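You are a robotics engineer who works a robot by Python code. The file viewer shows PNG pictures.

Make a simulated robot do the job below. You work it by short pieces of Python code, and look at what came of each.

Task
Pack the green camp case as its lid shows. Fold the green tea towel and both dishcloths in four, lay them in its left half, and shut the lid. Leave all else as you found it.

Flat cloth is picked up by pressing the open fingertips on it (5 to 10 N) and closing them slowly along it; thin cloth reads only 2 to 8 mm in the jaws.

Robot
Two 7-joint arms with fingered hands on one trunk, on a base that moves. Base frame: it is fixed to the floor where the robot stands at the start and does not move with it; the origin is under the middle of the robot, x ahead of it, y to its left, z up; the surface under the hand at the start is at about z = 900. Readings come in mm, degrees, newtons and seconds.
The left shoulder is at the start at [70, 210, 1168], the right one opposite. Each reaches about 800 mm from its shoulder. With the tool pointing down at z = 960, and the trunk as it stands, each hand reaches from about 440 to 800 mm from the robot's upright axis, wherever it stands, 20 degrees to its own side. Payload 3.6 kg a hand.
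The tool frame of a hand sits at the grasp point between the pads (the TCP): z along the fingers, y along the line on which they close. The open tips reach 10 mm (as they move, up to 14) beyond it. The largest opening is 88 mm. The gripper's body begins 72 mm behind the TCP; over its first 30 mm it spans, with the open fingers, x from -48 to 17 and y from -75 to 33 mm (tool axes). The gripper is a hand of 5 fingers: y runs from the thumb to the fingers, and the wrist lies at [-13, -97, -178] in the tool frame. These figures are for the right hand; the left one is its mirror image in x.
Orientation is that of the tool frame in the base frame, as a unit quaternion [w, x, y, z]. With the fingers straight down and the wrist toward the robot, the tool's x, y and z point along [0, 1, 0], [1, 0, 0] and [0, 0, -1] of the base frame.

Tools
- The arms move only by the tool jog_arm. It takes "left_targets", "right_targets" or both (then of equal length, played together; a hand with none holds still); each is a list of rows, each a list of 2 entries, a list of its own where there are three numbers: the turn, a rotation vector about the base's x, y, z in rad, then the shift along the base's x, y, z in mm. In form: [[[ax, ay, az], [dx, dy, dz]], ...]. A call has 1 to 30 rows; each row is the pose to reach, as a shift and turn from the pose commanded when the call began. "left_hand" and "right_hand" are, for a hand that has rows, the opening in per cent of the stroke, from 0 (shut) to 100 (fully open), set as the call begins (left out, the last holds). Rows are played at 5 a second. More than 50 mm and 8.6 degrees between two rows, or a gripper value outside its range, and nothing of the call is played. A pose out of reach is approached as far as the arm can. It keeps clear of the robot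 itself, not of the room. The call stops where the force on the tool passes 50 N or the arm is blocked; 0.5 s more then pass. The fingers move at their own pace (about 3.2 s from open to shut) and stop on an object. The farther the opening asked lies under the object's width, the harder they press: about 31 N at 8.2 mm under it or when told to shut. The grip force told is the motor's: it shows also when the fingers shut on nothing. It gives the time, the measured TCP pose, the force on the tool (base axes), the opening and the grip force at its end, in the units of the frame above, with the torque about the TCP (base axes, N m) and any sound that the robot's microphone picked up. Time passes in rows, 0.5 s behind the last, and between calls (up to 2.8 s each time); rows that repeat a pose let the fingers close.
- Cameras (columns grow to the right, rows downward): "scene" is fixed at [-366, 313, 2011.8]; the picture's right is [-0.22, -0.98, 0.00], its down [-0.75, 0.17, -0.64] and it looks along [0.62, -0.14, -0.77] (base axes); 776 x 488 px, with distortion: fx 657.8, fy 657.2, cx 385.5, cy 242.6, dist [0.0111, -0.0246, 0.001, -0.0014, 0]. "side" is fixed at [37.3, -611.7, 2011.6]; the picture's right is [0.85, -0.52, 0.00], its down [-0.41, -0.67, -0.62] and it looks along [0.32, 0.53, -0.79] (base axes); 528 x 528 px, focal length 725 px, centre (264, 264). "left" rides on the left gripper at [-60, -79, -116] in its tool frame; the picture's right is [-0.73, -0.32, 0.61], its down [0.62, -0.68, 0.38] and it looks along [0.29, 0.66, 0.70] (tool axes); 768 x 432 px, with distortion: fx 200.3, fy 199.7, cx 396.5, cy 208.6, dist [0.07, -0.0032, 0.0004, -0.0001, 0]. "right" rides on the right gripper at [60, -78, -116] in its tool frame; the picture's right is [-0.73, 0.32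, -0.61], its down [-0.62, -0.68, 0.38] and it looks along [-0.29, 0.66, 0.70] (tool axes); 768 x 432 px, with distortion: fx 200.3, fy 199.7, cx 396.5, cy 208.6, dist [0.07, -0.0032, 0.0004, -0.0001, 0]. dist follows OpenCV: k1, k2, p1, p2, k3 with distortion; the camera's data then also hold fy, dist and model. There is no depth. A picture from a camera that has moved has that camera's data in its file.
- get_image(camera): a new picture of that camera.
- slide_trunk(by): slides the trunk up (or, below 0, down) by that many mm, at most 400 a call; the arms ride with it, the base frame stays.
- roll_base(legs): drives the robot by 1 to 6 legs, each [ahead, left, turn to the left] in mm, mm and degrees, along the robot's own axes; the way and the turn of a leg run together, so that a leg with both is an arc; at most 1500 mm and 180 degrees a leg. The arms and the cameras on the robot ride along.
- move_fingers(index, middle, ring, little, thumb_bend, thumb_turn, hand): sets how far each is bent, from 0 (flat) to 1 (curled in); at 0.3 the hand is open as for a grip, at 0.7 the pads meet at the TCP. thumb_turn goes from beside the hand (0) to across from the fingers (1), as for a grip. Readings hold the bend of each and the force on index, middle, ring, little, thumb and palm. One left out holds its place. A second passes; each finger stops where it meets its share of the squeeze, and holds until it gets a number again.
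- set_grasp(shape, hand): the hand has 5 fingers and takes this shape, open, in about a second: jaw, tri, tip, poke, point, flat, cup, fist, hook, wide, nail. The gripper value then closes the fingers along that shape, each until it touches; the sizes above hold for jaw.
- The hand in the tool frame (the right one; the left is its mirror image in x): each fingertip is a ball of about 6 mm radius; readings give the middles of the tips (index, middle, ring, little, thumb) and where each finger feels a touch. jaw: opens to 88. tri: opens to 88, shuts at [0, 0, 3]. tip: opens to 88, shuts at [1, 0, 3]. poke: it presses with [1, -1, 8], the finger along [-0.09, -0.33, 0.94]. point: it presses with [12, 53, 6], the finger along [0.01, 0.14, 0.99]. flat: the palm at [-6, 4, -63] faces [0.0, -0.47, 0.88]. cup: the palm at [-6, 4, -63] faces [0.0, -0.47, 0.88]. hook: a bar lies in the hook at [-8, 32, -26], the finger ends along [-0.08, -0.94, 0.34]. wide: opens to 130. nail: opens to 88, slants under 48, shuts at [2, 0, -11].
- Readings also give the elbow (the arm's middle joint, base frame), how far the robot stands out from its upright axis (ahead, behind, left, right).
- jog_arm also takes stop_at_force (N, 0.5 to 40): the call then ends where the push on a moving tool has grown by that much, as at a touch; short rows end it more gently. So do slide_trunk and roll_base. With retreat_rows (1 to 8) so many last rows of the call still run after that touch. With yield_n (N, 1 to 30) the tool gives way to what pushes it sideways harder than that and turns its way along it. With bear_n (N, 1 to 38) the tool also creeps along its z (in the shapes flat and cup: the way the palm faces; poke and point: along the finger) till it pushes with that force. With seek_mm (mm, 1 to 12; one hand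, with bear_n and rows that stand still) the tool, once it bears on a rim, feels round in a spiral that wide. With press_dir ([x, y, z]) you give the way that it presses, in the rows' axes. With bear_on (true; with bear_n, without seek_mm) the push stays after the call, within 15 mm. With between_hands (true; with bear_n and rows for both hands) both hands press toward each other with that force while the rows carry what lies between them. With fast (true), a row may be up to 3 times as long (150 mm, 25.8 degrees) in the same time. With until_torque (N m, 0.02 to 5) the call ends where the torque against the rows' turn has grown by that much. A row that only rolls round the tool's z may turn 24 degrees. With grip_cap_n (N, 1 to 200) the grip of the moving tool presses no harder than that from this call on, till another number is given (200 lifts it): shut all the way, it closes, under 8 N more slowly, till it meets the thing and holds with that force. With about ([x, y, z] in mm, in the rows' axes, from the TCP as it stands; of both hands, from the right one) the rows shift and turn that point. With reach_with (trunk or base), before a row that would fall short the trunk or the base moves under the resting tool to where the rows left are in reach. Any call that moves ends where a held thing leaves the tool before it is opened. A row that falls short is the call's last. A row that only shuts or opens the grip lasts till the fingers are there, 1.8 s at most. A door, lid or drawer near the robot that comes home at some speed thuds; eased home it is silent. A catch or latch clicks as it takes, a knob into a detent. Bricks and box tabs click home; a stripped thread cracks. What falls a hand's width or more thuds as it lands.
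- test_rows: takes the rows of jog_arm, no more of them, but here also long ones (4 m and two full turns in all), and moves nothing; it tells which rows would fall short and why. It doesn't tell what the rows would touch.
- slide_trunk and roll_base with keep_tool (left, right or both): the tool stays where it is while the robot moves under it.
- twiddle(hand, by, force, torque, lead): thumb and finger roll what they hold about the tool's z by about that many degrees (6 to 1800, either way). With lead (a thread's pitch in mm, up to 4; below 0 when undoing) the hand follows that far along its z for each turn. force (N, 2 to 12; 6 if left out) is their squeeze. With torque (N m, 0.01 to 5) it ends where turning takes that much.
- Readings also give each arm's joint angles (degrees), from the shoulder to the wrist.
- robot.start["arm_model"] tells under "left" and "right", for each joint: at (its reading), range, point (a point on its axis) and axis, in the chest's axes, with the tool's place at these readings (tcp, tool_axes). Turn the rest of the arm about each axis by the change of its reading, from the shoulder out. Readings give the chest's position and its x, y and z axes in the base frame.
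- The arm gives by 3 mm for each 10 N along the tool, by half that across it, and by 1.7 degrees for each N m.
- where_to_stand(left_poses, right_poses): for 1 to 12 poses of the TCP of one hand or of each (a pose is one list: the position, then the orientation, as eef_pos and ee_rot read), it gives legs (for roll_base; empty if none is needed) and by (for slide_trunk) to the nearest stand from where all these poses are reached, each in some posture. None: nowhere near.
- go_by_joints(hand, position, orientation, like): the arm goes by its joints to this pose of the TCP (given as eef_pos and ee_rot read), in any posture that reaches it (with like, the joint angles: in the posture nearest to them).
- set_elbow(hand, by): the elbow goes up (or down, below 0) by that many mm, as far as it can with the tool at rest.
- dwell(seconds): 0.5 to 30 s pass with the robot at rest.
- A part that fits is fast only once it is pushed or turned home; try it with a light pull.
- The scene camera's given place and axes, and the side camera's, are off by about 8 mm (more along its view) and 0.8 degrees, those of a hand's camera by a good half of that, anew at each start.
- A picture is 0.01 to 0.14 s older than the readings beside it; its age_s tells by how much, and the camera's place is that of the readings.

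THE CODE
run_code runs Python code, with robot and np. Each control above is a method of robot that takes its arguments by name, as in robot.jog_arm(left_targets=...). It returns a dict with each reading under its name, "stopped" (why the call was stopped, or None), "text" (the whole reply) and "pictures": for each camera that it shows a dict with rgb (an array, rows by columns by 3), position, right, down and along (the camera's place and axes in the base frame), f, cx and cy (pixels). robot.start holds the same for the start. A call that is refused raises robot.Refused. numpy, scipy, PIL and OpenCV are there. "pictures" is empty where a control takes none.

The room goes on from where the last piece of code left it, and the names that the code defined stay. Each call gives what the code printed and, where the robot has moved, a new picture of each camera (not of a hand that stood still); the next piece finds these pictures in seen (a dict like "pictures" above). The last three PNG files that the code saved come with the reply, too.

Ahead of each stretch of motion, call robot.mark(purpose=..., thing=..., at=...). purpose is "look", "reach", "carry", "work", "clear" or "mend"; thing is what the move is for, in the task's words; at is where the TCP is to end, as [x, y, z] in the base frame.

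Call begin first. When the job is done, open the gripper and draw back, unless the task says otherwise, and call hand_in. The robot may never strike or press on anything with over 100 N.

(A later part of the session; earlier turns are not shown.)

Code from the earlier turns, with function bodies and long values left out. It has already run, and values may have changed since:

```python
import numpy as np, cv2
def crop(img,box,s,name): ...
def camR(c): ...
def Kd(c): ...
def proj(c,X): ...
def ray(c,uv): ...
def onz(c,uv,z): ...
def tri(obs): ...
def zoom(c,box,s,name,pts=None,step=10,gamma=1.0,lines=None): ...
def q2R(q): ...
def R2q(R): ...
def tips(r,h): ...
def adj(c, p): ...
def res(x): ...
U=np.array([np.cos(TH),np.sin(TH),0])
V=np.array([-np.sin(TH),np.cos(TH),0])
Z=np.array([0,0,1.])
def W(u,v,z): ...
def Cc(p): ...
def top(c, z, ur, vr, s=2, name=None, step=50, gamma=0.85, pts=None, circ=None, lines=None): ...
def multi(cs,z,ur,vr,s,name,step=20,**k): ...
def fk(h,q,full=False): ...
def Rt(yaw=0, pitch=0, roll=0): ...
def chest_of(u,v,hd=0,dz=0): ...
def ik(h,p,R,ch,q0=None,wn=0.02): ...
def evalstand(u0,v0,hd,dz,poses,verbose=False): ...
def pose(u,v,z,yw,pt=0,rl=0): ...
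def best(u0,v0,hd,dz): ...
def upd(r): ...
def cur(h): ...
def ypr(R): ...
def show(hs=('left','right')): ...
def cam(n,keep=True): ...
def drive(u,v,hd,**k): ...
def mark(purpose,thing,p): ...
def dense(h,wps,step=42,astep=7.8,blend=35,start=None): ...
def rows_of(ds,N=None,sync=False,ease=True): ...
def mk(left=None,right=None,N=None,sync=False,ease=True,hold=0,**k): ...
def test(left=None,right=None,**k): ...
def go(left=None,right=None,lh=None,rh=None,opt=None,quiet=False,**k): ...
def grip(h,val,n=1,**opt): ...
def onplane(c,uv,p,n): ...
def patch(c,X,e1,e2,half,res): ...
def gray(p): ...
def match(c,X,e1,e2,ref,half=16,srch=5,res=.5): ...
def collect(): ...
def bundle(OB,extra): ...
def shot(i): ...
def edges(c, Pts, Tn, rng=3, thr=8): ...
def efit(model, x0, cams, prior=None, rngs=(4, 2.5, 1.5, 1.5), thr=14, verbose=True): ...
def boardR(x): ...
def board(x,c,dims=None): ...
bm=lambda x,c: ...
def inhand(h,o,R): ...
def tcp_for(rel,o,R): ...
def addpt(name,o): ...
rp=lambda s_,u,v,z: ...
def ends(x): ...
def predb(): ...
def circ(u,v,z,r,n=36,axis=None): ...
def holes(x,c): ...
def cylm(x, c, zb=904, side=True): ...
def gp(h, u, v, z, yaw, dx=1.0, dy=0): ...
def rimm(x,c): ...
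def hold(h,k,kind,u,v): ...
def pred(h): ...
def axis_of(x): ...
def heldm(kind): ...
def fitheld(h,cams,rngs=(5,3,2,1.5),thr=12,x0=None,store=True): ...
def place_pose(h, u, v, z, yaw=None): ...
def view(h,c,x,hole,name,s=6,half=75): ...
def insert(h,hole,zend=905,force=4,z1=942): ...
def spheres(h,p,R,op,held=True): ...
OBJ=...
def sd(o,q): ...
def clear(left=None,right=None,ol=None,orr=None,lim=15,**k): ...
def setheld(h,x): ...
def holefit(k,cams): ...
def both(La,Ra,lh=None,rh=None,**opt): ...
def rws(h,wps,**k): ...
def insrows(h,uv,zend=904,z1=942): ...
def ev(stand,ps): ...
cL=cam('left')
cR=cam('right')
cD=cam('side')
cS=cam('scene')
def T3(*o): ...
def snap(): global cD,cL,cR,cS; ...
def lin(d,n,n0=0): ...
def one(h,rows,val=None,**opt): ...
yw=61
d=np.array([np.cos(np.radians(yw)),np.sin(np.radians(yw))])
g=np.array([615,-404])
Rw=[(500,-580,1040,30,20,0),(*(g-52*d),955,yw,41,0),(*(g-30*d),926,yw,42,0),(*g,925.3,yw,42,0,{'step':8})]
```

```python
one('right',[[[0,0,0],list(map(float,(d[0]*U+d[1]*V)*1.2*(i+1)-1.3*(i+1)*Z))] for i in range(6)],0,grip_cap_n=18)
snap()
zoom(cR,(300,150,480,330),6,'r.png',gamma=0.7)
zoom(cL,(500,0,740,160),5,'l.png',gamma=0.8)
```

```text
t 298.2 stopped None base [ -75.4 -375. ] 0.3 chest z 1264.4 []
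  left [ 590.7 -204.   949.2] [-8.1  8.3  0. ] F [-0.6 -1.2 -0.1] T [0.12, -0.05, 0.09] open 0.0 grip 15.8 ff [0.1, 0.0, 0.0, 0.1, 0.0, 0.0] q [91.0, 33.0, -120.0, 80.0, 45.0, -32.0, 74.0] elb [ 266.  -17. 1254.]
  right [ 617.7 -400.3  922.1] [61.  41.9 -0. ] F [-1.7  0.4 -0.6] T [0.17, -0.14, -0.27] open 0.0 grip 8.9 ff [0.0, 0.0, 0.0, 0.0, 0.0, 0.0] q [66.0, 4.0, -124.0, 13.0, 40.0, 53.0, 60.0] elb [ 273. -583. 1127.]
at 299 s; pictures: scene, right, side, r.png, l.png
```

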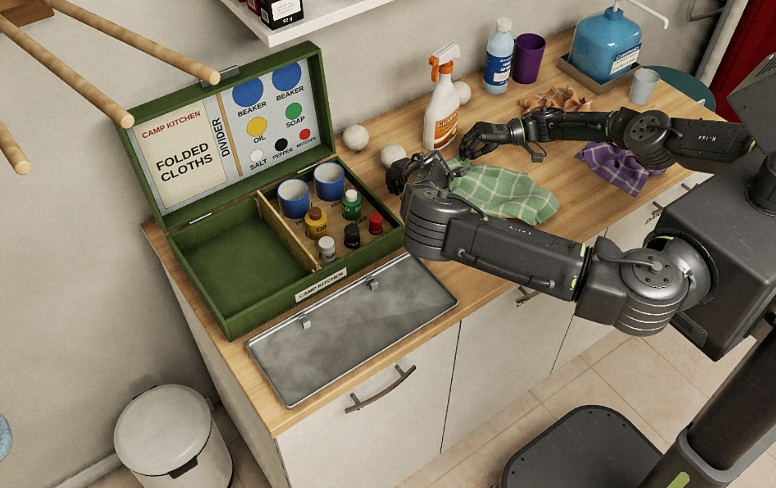

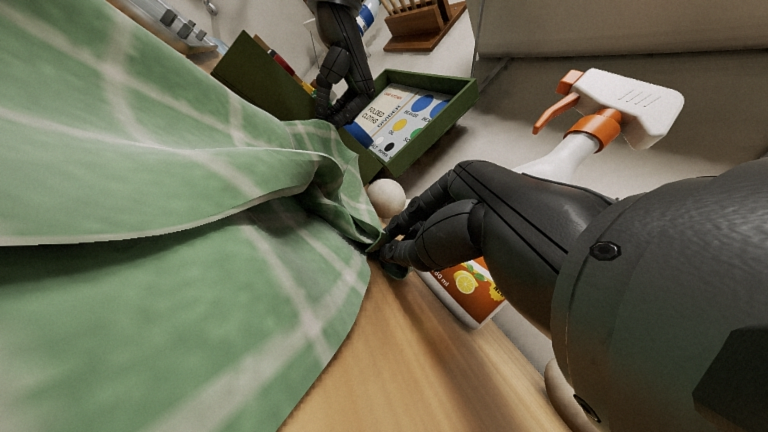

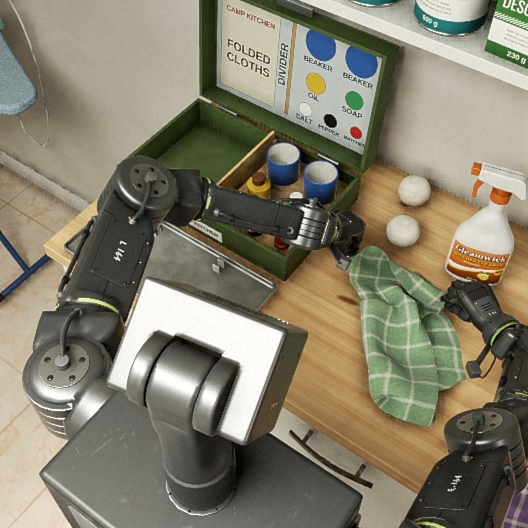

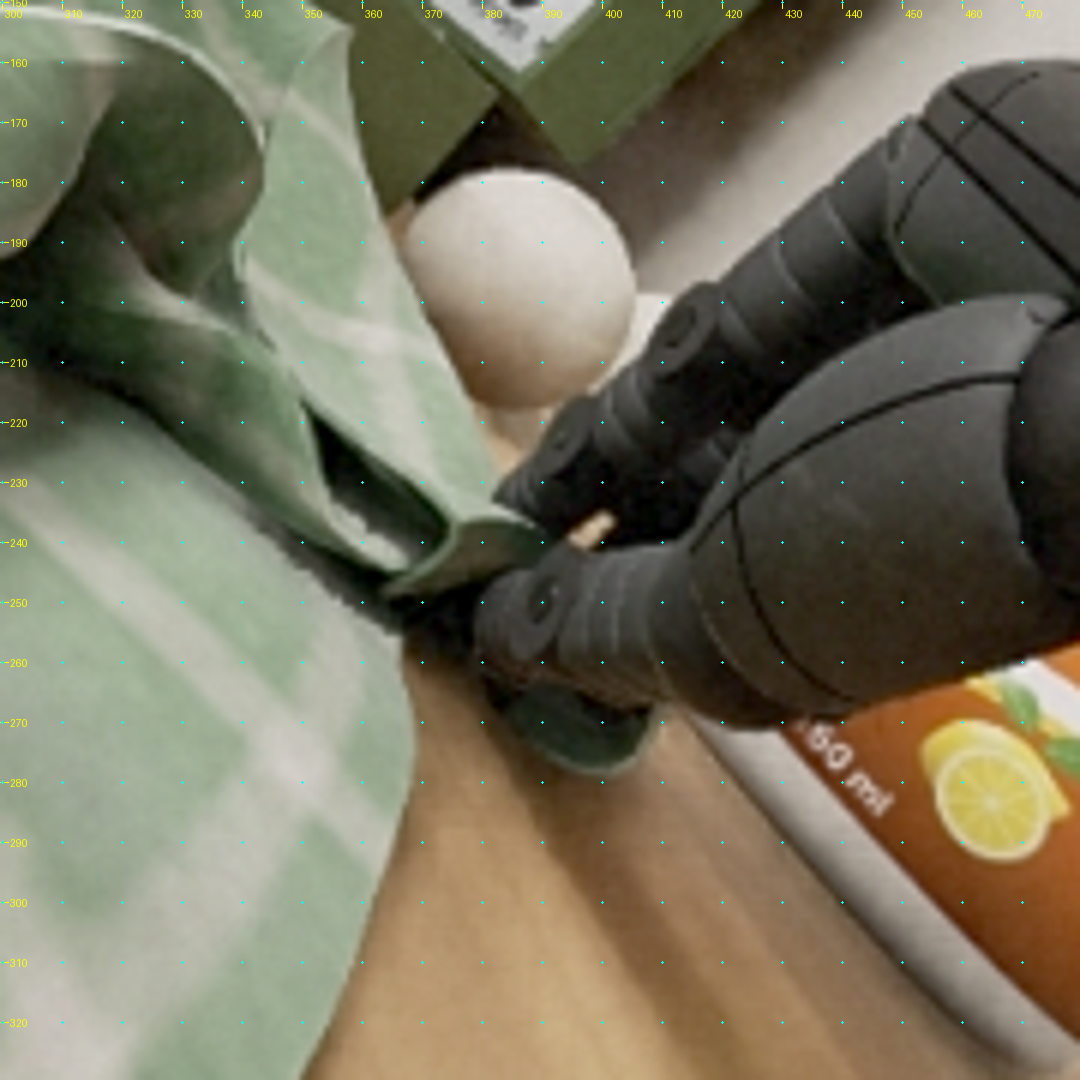

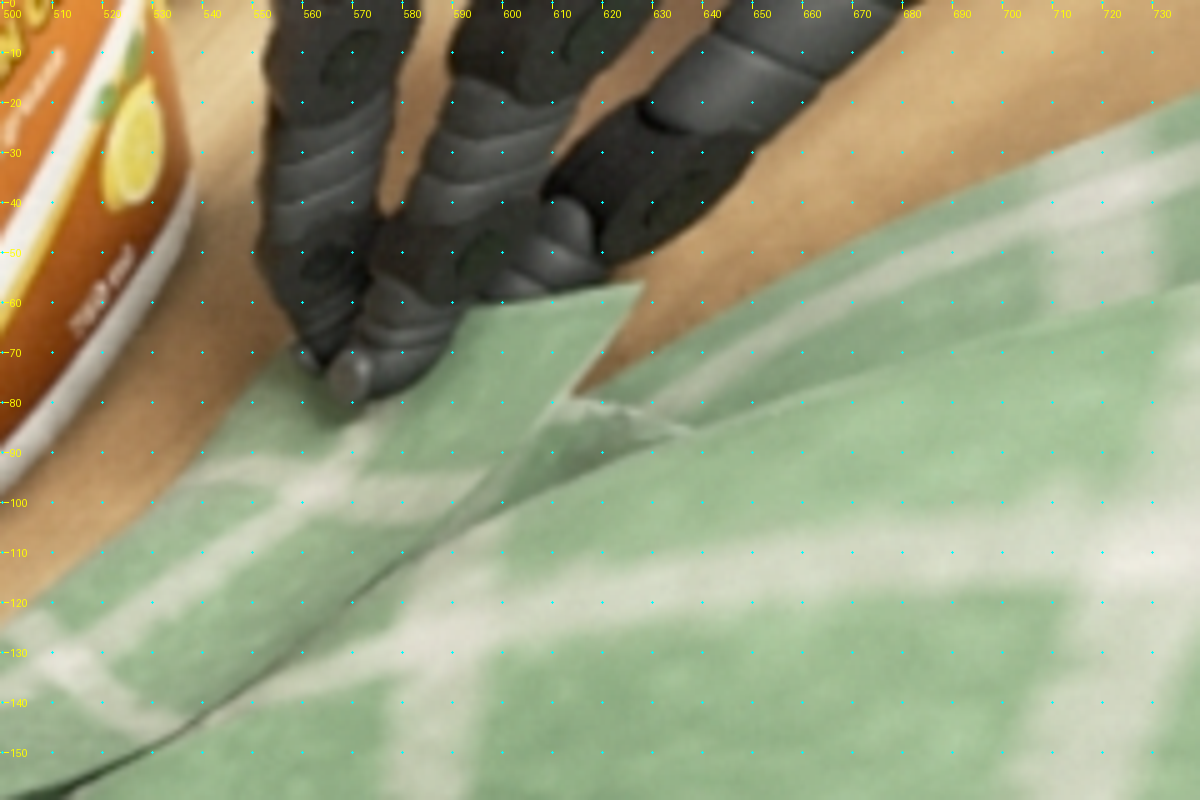

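```python
snap()
show()
from PIL import Image
Image.fromarray(cR['rgb']).save('/tmp/r.png')
Image.fromarray(cL['rgb']).save('/tmp/l.png')
multi([cS,cD],905,(250,800),(-700,-100),1.2,'/tmp/top.png',50)
```

```text
t 298.2 stopped None base [ -75.4 -375. ] 0.3 chest z 1264.4 []
  left [ 590.7 -204.   949.2] [-8.1  8.3  0. ] F [-0.6 -1.2 -0.1] T [0.12, -0.05, 0.09] open 0.0 grip 15.8 ff [0.1, 0.0, 0.0, 0.1, 0.0, 0.0] q [91.0, 33.0, -120.0, 80.0, 45.0, -32.0, 74.0] elb [ 266.  -17. 1254.]
  right [ 617.7 -400.3  922.1] [61.  41.9 -0. ] F [-1.7  0.4 -0.6] T [0.17, -0.14, -0.27] open 0.0 grip 8.9 ff [0.0, 0.0, 0.0, 0.0, 0.0, 0.0] q [66.0, 4.0, -124.0, 13.0, 40.0, 53.0, 60.0] elb [ 273. -583. 1127.]
at 299 s; pictures: r.png, l.png, top.png
```

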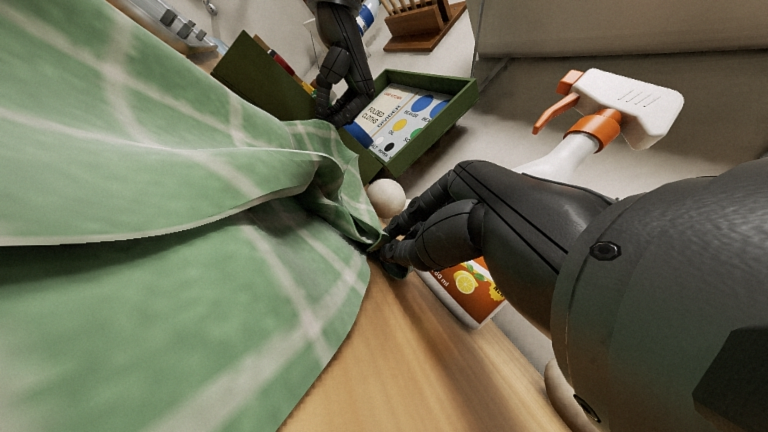

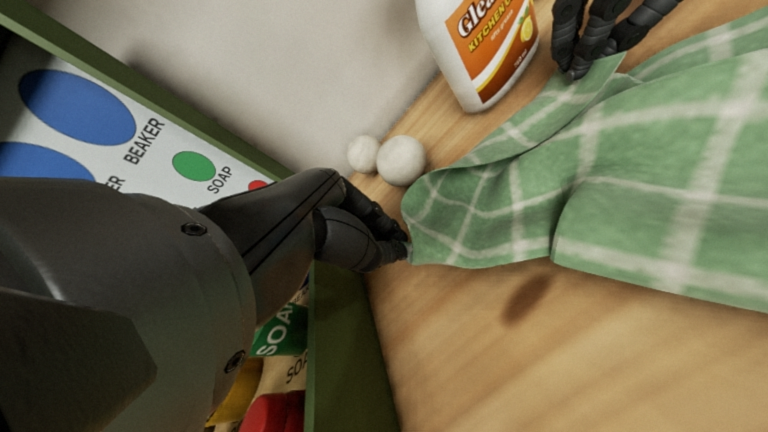

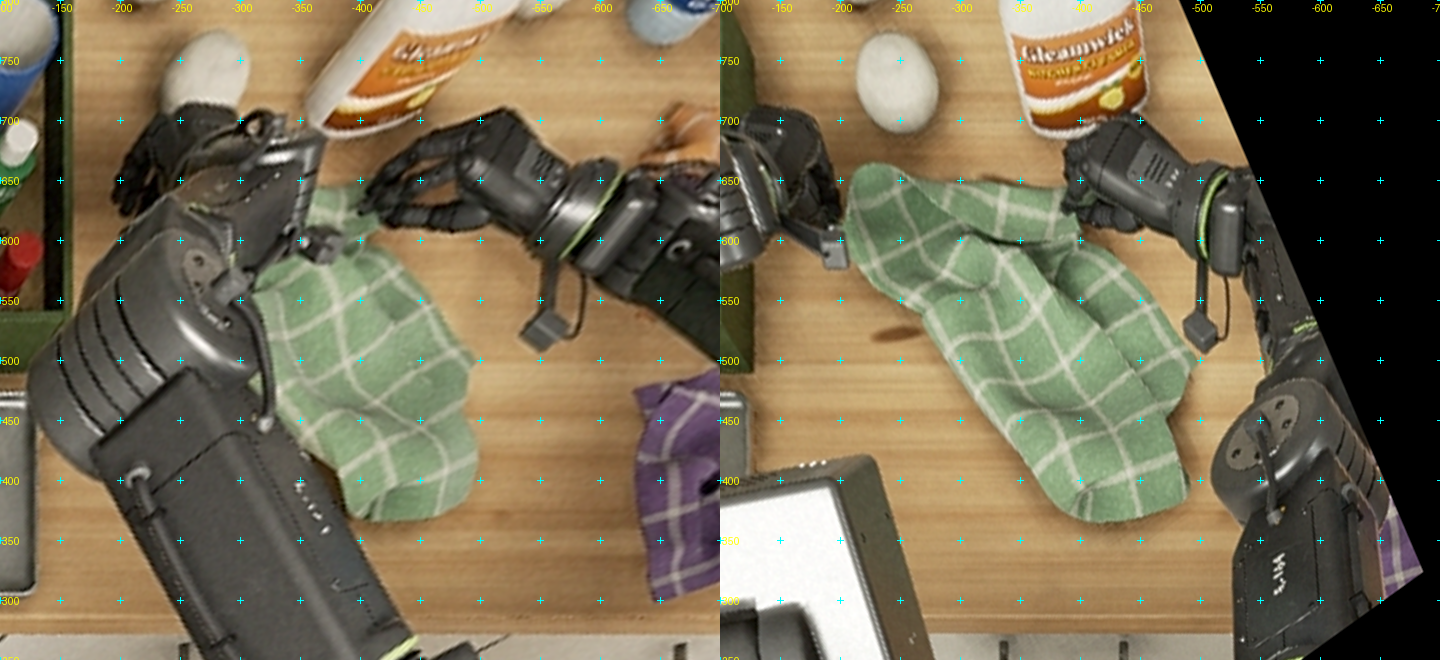

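```python
mark('work','green tea towel',(570,-410,1010))
L=[(570,-195,1010,-8,8,0)]
R=[(612,-402,950,61,42,0),(570,-415,1010,50,38,0)]
clear(L,R,step=25)
r=go(left=L,right=R,lh=0,rh=0,step=25,opt=dict(grip_cap_n=18))
```

```text
6 rows; hands apart 170 {}
every row is in reach
t 301.3 stopped None base [ -75.4 -375. ] 0.3 chest z 1264.9 []
  left [ 569.5 -196.6 1009.8] [-8.1  7.5 -0.1] F [ 0.  -0.4 -0.7] T [0.03, -0.03, 0.0] open 0.0 grip 18.5 ff [0.0, 0.0, 0.1, 0.0, 0.1, 0.1] q [100.0, 39.0, -122.0, 91.0, 51.0, -37.0, 71.0] elb [ 249.    9. 1296.]
  right [ 567.5 -415.6 1011.2] [50.  38.1  0.1] F [-1.4  0.7 -1.3] T [0.13, -0.16, -0.21] open 0.0 grip 18.0 ff [0.0, 0.1, 0.0, 0.0, 0.0, 0.0] q [75.0, 38.0, -98.0, 82.0, 50.0, 5.0, 28.0] elb [ 247. -749. 1192.]
at 301 s; pictures: scene, right, left, side
```

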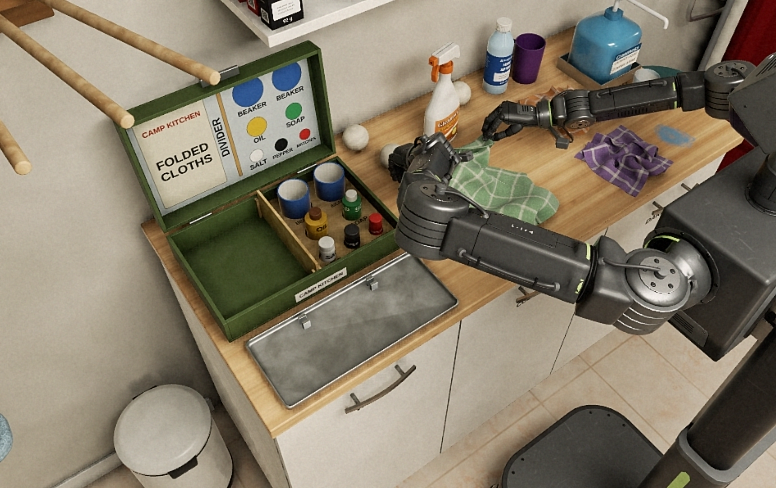

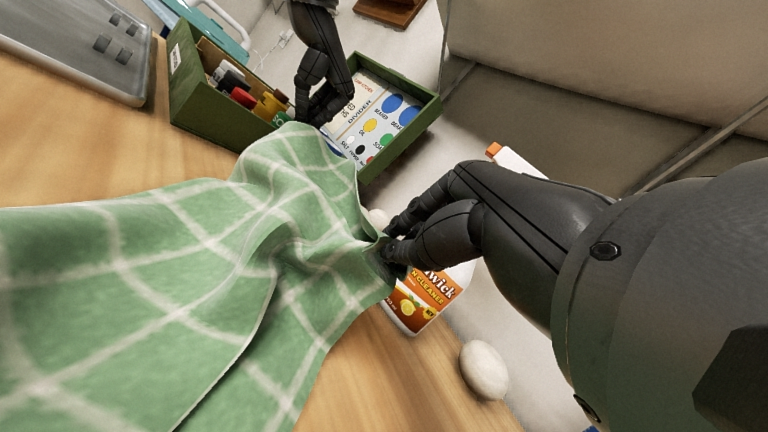

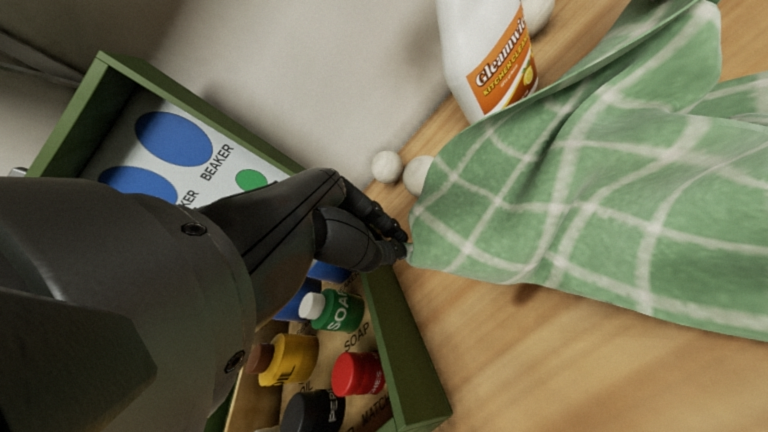

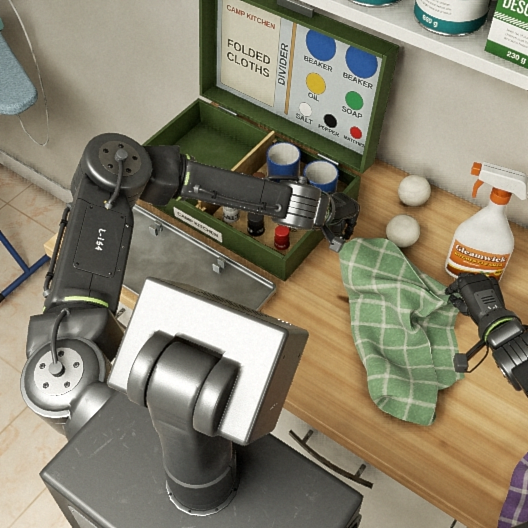

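```python
snap()
zoom(cD,(320,210,500,440),5,'/tmp/a.png',step=20)
zoom(cR,(220,100,480,360),4,'/tmp/b.png',step=20)
zoom(cS,(380,90,580,250),6,'/tmp/c.png',step=20)
print(OBJ.keys())
```

```text
dict_keys(['div', 'wF', 'wB', 'wR', 'wL', 'lidR', 'lidL', 'lid', 'oil', 'oilcap', 'spray', 'ball2', 'ball1', 'bkL', 'soap', 'soapcap', 'salt', 'pep', 'bkR', 'match'])
at 301 s; pictures: a.png, b.png, c.png
```

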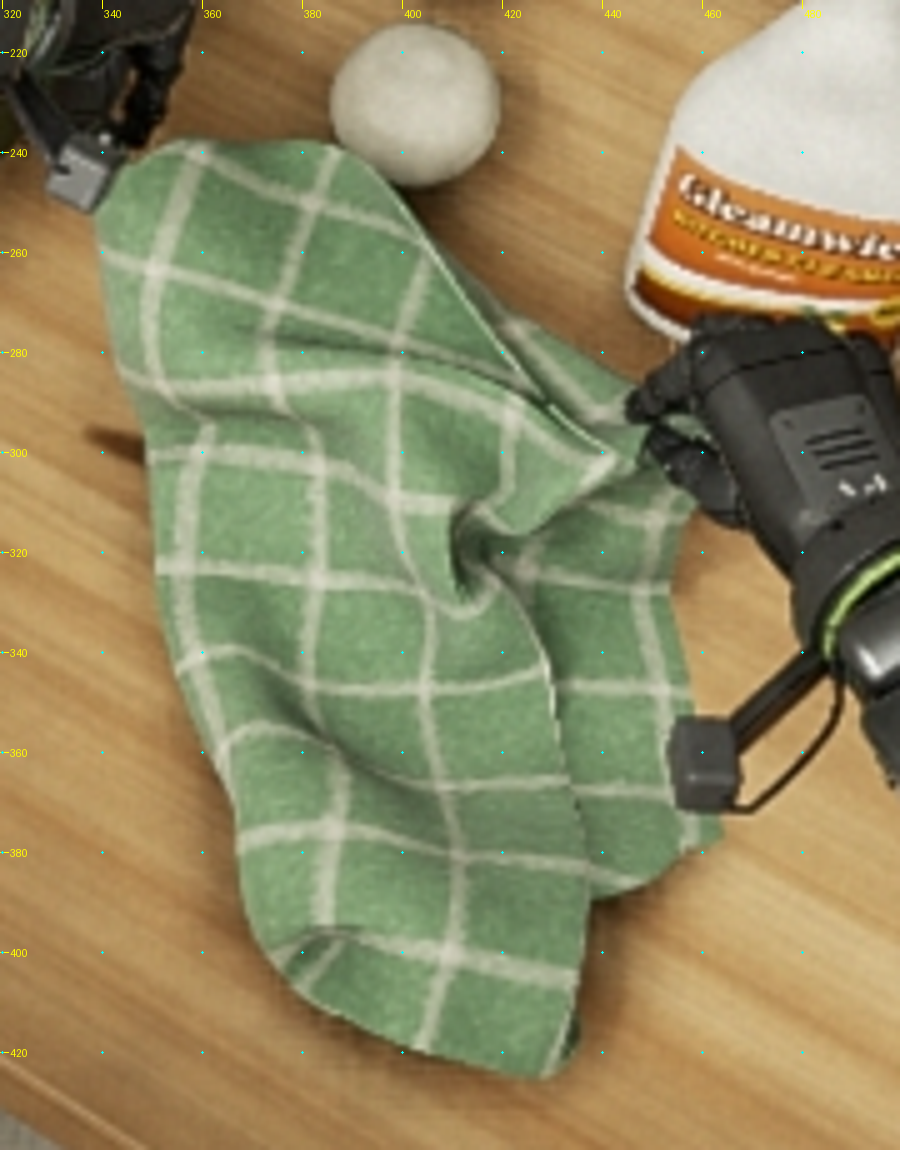

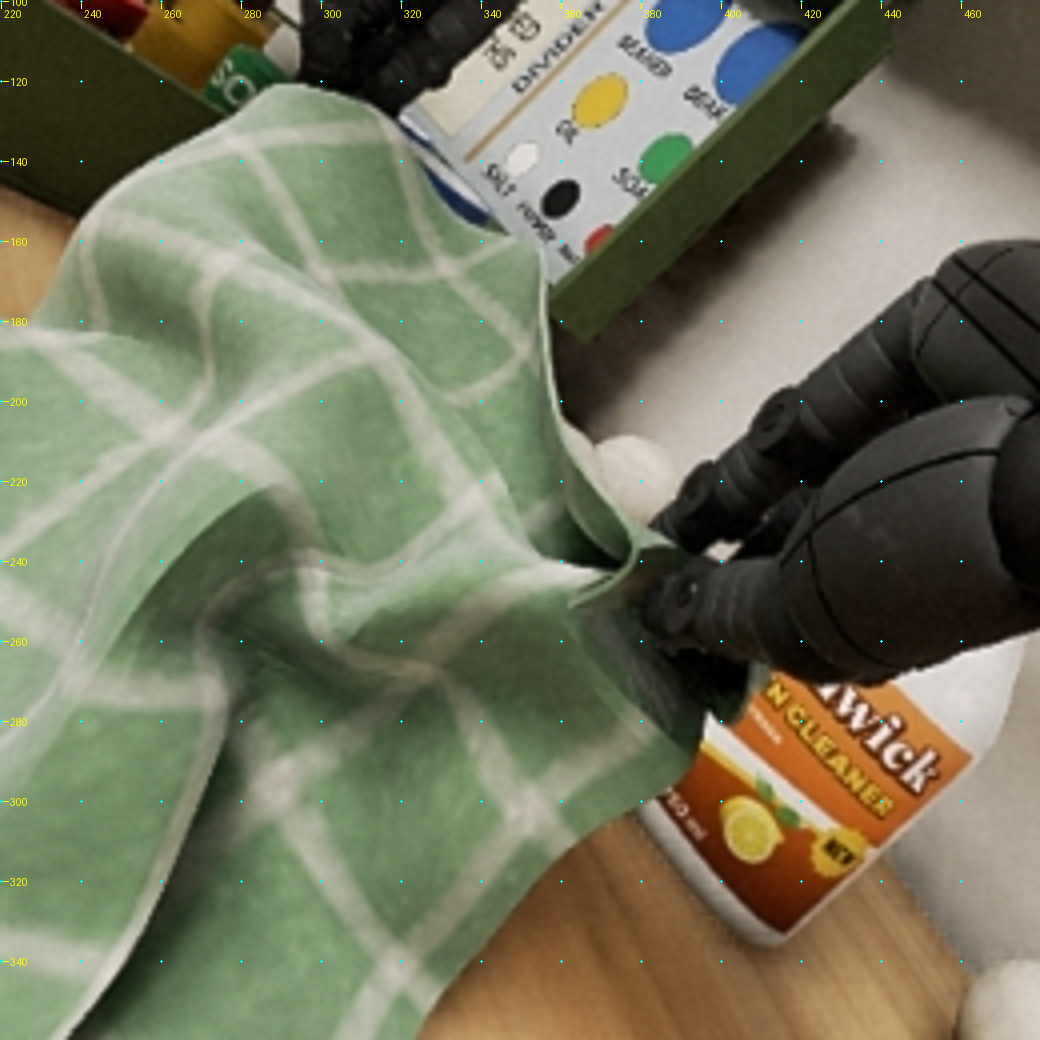

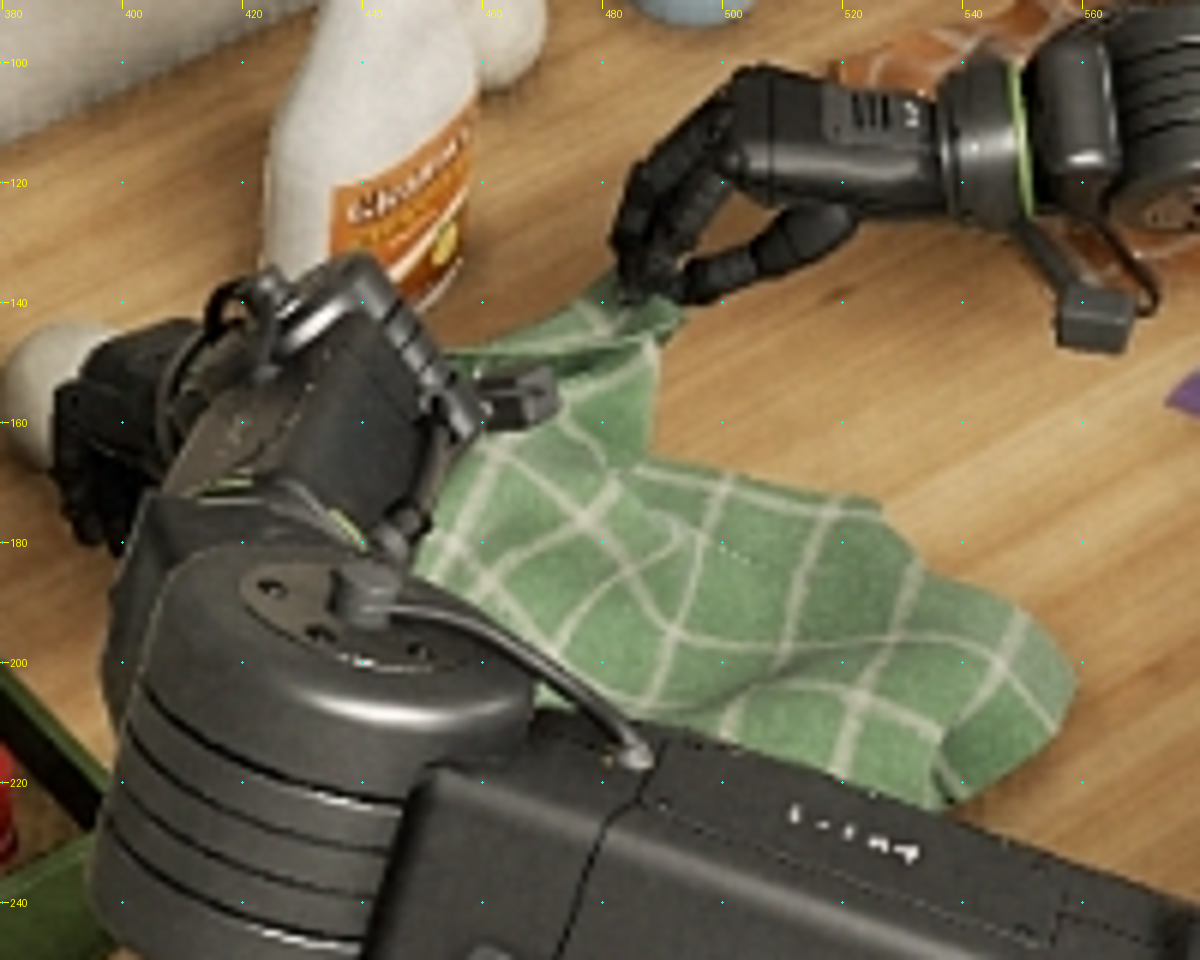

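```python
for st in [(-75,-375,0,97),(-75,-375,0,200),(-140,-375,0,200),(-140,-375,0,97)]:
    ev(st,[('left','hi',450,-235,1350,-10,25,0),('right','hi',450,-500,1350,10,25,0),('left','hi45',450,-235,1350,-10,45,0),('right','hi45',450,-500,1350,10,45,0),('left','mid',500,-235,1180,-8,15,0),('right','mid',500,-490,1180,20,30,0),
           ('left','lo',320,-235,935,0,5,0),('right','lo',320,-500,935,0,5,0),('left','ap',560,-235,1120,0,15,0),('right','ap',560,-500,1120,0,15,0)])
```

```text
(-75, -375, 0, 97) l.hi:15 r.hi:15 l.hi45:13 r.hi45:13 l.mid:18 r.mid:24 l.lo:0 r.lo:X6 l.ap:18 r.ap:18
(-75, -375, 0, 200) l.hi:16 r.hi:15 l.hi45:6 r.hi45:6 l.mid:19 r.mid:26 l.lo:10 r.lo:9 l.ap:20 r.ap:19
(-140, -375, 0, 200) l.hi:20 r.hi:19 l.hi45:19 r.hi45:17 l.mid:24 r.mid:36 l.lo:14 r.lo:12 l.ap:26 r.ap:25
(-140, -375, 0, 97) l.hi:19 r.hi:18 l.hi45:21 r.hi45:19 l.mid:22 r.mid:30 l.lo:8 r.lo:6 l.ap:23 r.ap:22
at 301 s; pictures: none, as the robot has not moved
```

```python
mark('work','green tea towel',(490,-480,1200))
L=[(490,-228,1200,-8,15,0)]
R=[(490,-483,1200,20,28,0)]
clear(L,R,step=25)
r=go(left=L,right=R,step=25)
snap()
zoom(cD,(260,200,520,460),4,'/tmp/a.png',step=20)
zoom(cS,(380,40,620,260),5,'/tmp/c.png',step=20)
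```

```text
10 rows; hands apart 158 {}
every row is in reach
t 304.0 stopped None base [ -75.4 -375. ] 0.3 chest z 1266.1 []
  left [ 489.6 -228.2 1199.7] [-7.6 14.9 -0.2] F [ 0.4 -3.8 -1.5] T [0.05, -0.13, 0.11] open 0.0 grip 17.8 ff [0.0, 0.0, 0.1, 0.0, 0.0, 0.0] q [123.0, 48.0, -114.0, 116.0, 60.0, -57.0, 73.0] elb [ 190.   46. 1379.]
  right [ 489.3 -482.3 1200.7] [20.1 27.9 -0.2] F [-1.9  3.  -0.3] T [0.07, -0.14, -0.07] open 0.0 grip 18.0 ff [0.0, 0.0, 0.0, 0.0, 0.0, 0.1] q [72.0, 49.0, -60.0, 122.0, 39.0, -67.0, 52.0] elb [ 212. -799. 1213.]
at 304 s; pictures: scene, right, left, side, a.png, c.png
```

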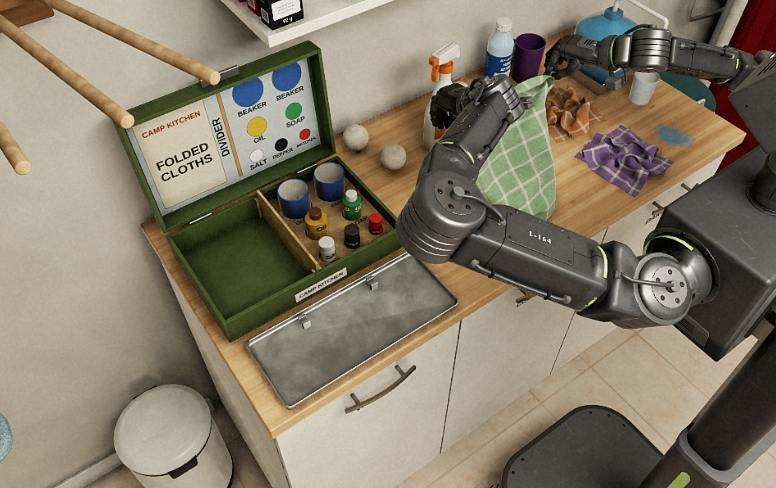

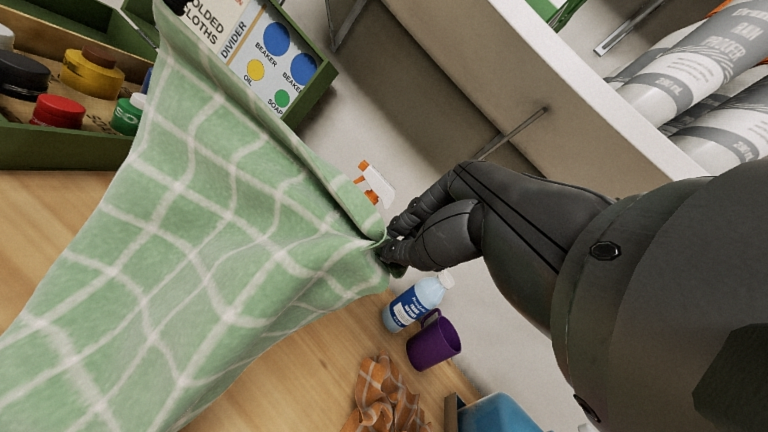

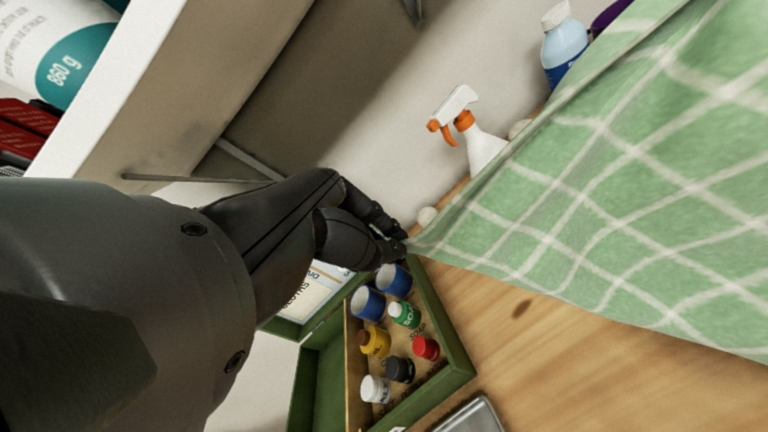

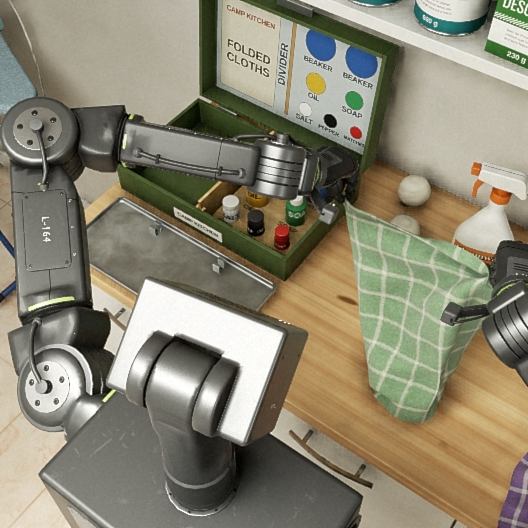

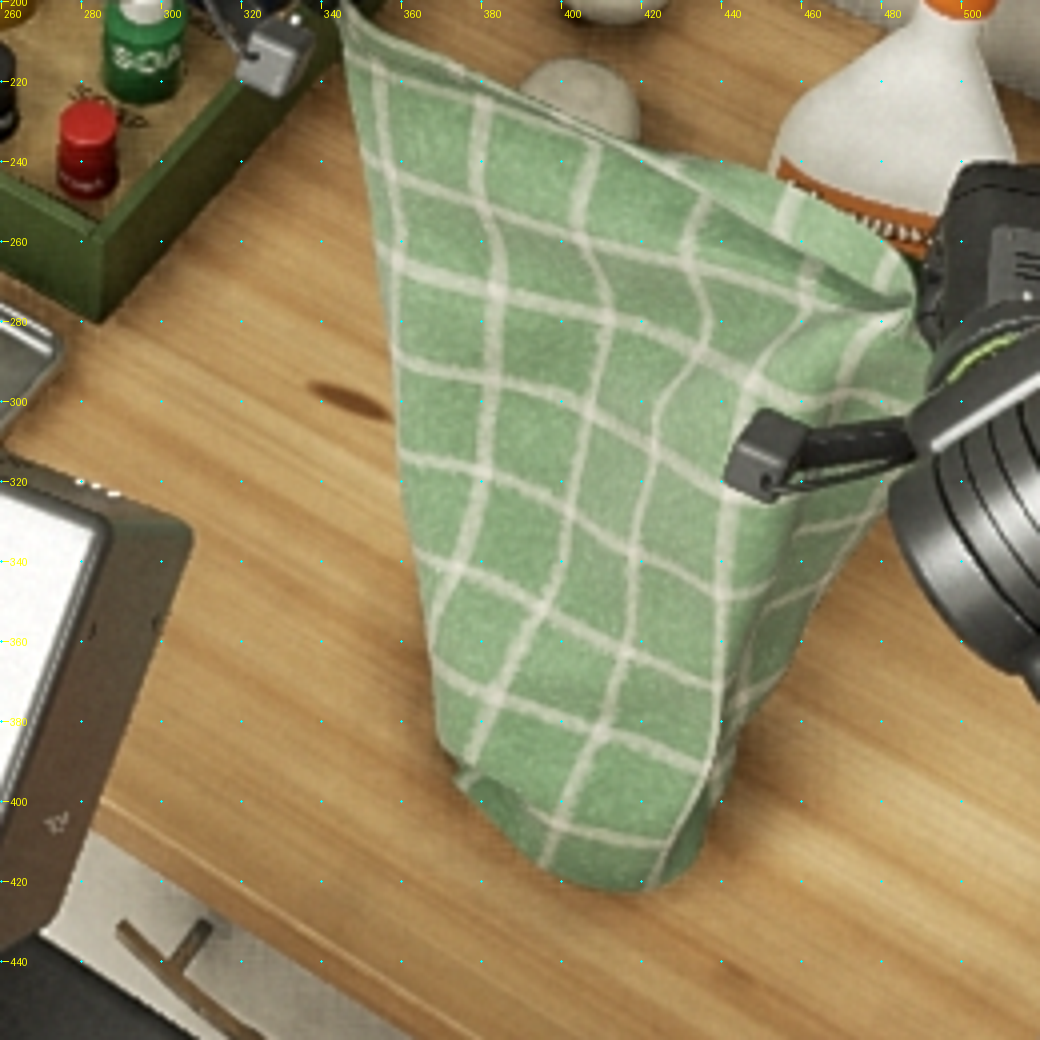

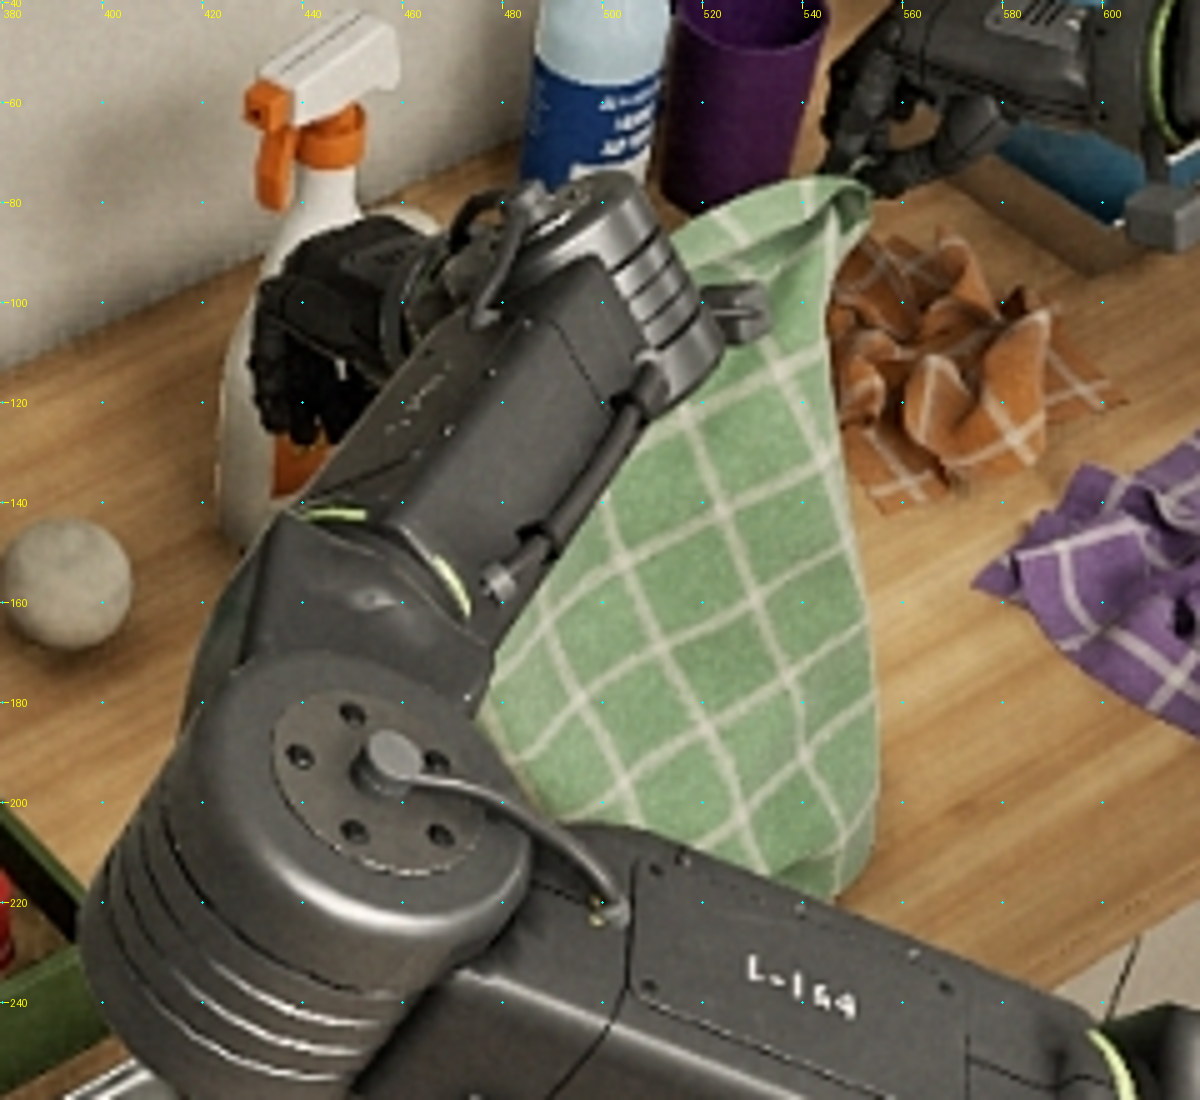

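```python
mark('work','green tea towel',(480,-480,1385))
L=[(480,-232,1290,-8,18,0)]
R=[(480,-479,1290,12,24,0)]
clear(L,R,step=30)
r=go(left=L,right=R,step=30)
upd(robot.slide_trunk(by=95)); show()
snap()
zoom(cD,(260,170,528,460),4,'/tmp/a.png',step=20)
zoom(cS,(380,0,640,260),4,'/tmp/c.png',step=20)
```

```text
5 rows; hands apart 127 {}
every row is in reach
t 305.8 stopped None base [ -75.4 -375. ] 0.3 chest z 1264.2 []
  left [ 480.4 -231.6 1290.1] [-8.1 18.1  0.2] F [ 0.6 -3.1 -1.7] T [0.09, -0.11, 0.14] open 0.0 grip 18.2 ff [0.0, 0.0, 0.1, 0.0, 0.0, 0.0] q [133.0, 48.0, -111.0, 114.0, 72.0, -61.0, 66.0] elb [ 169.   44. 1412.]
  right [ 480.6 -478.6 1289.9] [11.9 23.9  0.2] F [-1.4  1.5 -0.8] T [0.09, -0.18, -0.01] open 0.0 grip 18.5 ff [0.1, 0.0, 0.0, 0.0, 0.1, 0.0] q [97.0, 44.0, -68.0, 117.0, 54.0, -80.0, 59.0] elb [ 233. -780. 1302.]
t 307.6 stopped None base [ -75.4 -375. ] 0.3 chest z 1359.8 []
  left [ 481.3 -231.9 1384.1] [-8.  18.1  0.1] F [ 0.  -2.6 -1.3] T [0.04, -0.14, 0.11] open 0.0 grip 17.7 ff [0.0, 0.1, 0.1, 0.1, 0.1, 0.0] q [133.0, 48.0, -110.0, 114.0, 72.0, -61.0, 66.0] elb [ 170.   43. 1507.]
  right [ 480.7 -478.8 1383.9] [11.9 23.9  0.2] F [-1.4  1.5 -0.6] T [0.06, -0.16, -0.01] open 0.0 grip 18.4 ff [0.1, 0.1, 0.1, 0.0, 0.0, 0.0] q [96.0, 44.0, -68.0, 117.0, 53.0, -80.0, 59.0] elb [ 233. -780. 1397.]
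at 308 s; pictures: scene, right, left, side, a.png, c.png
```

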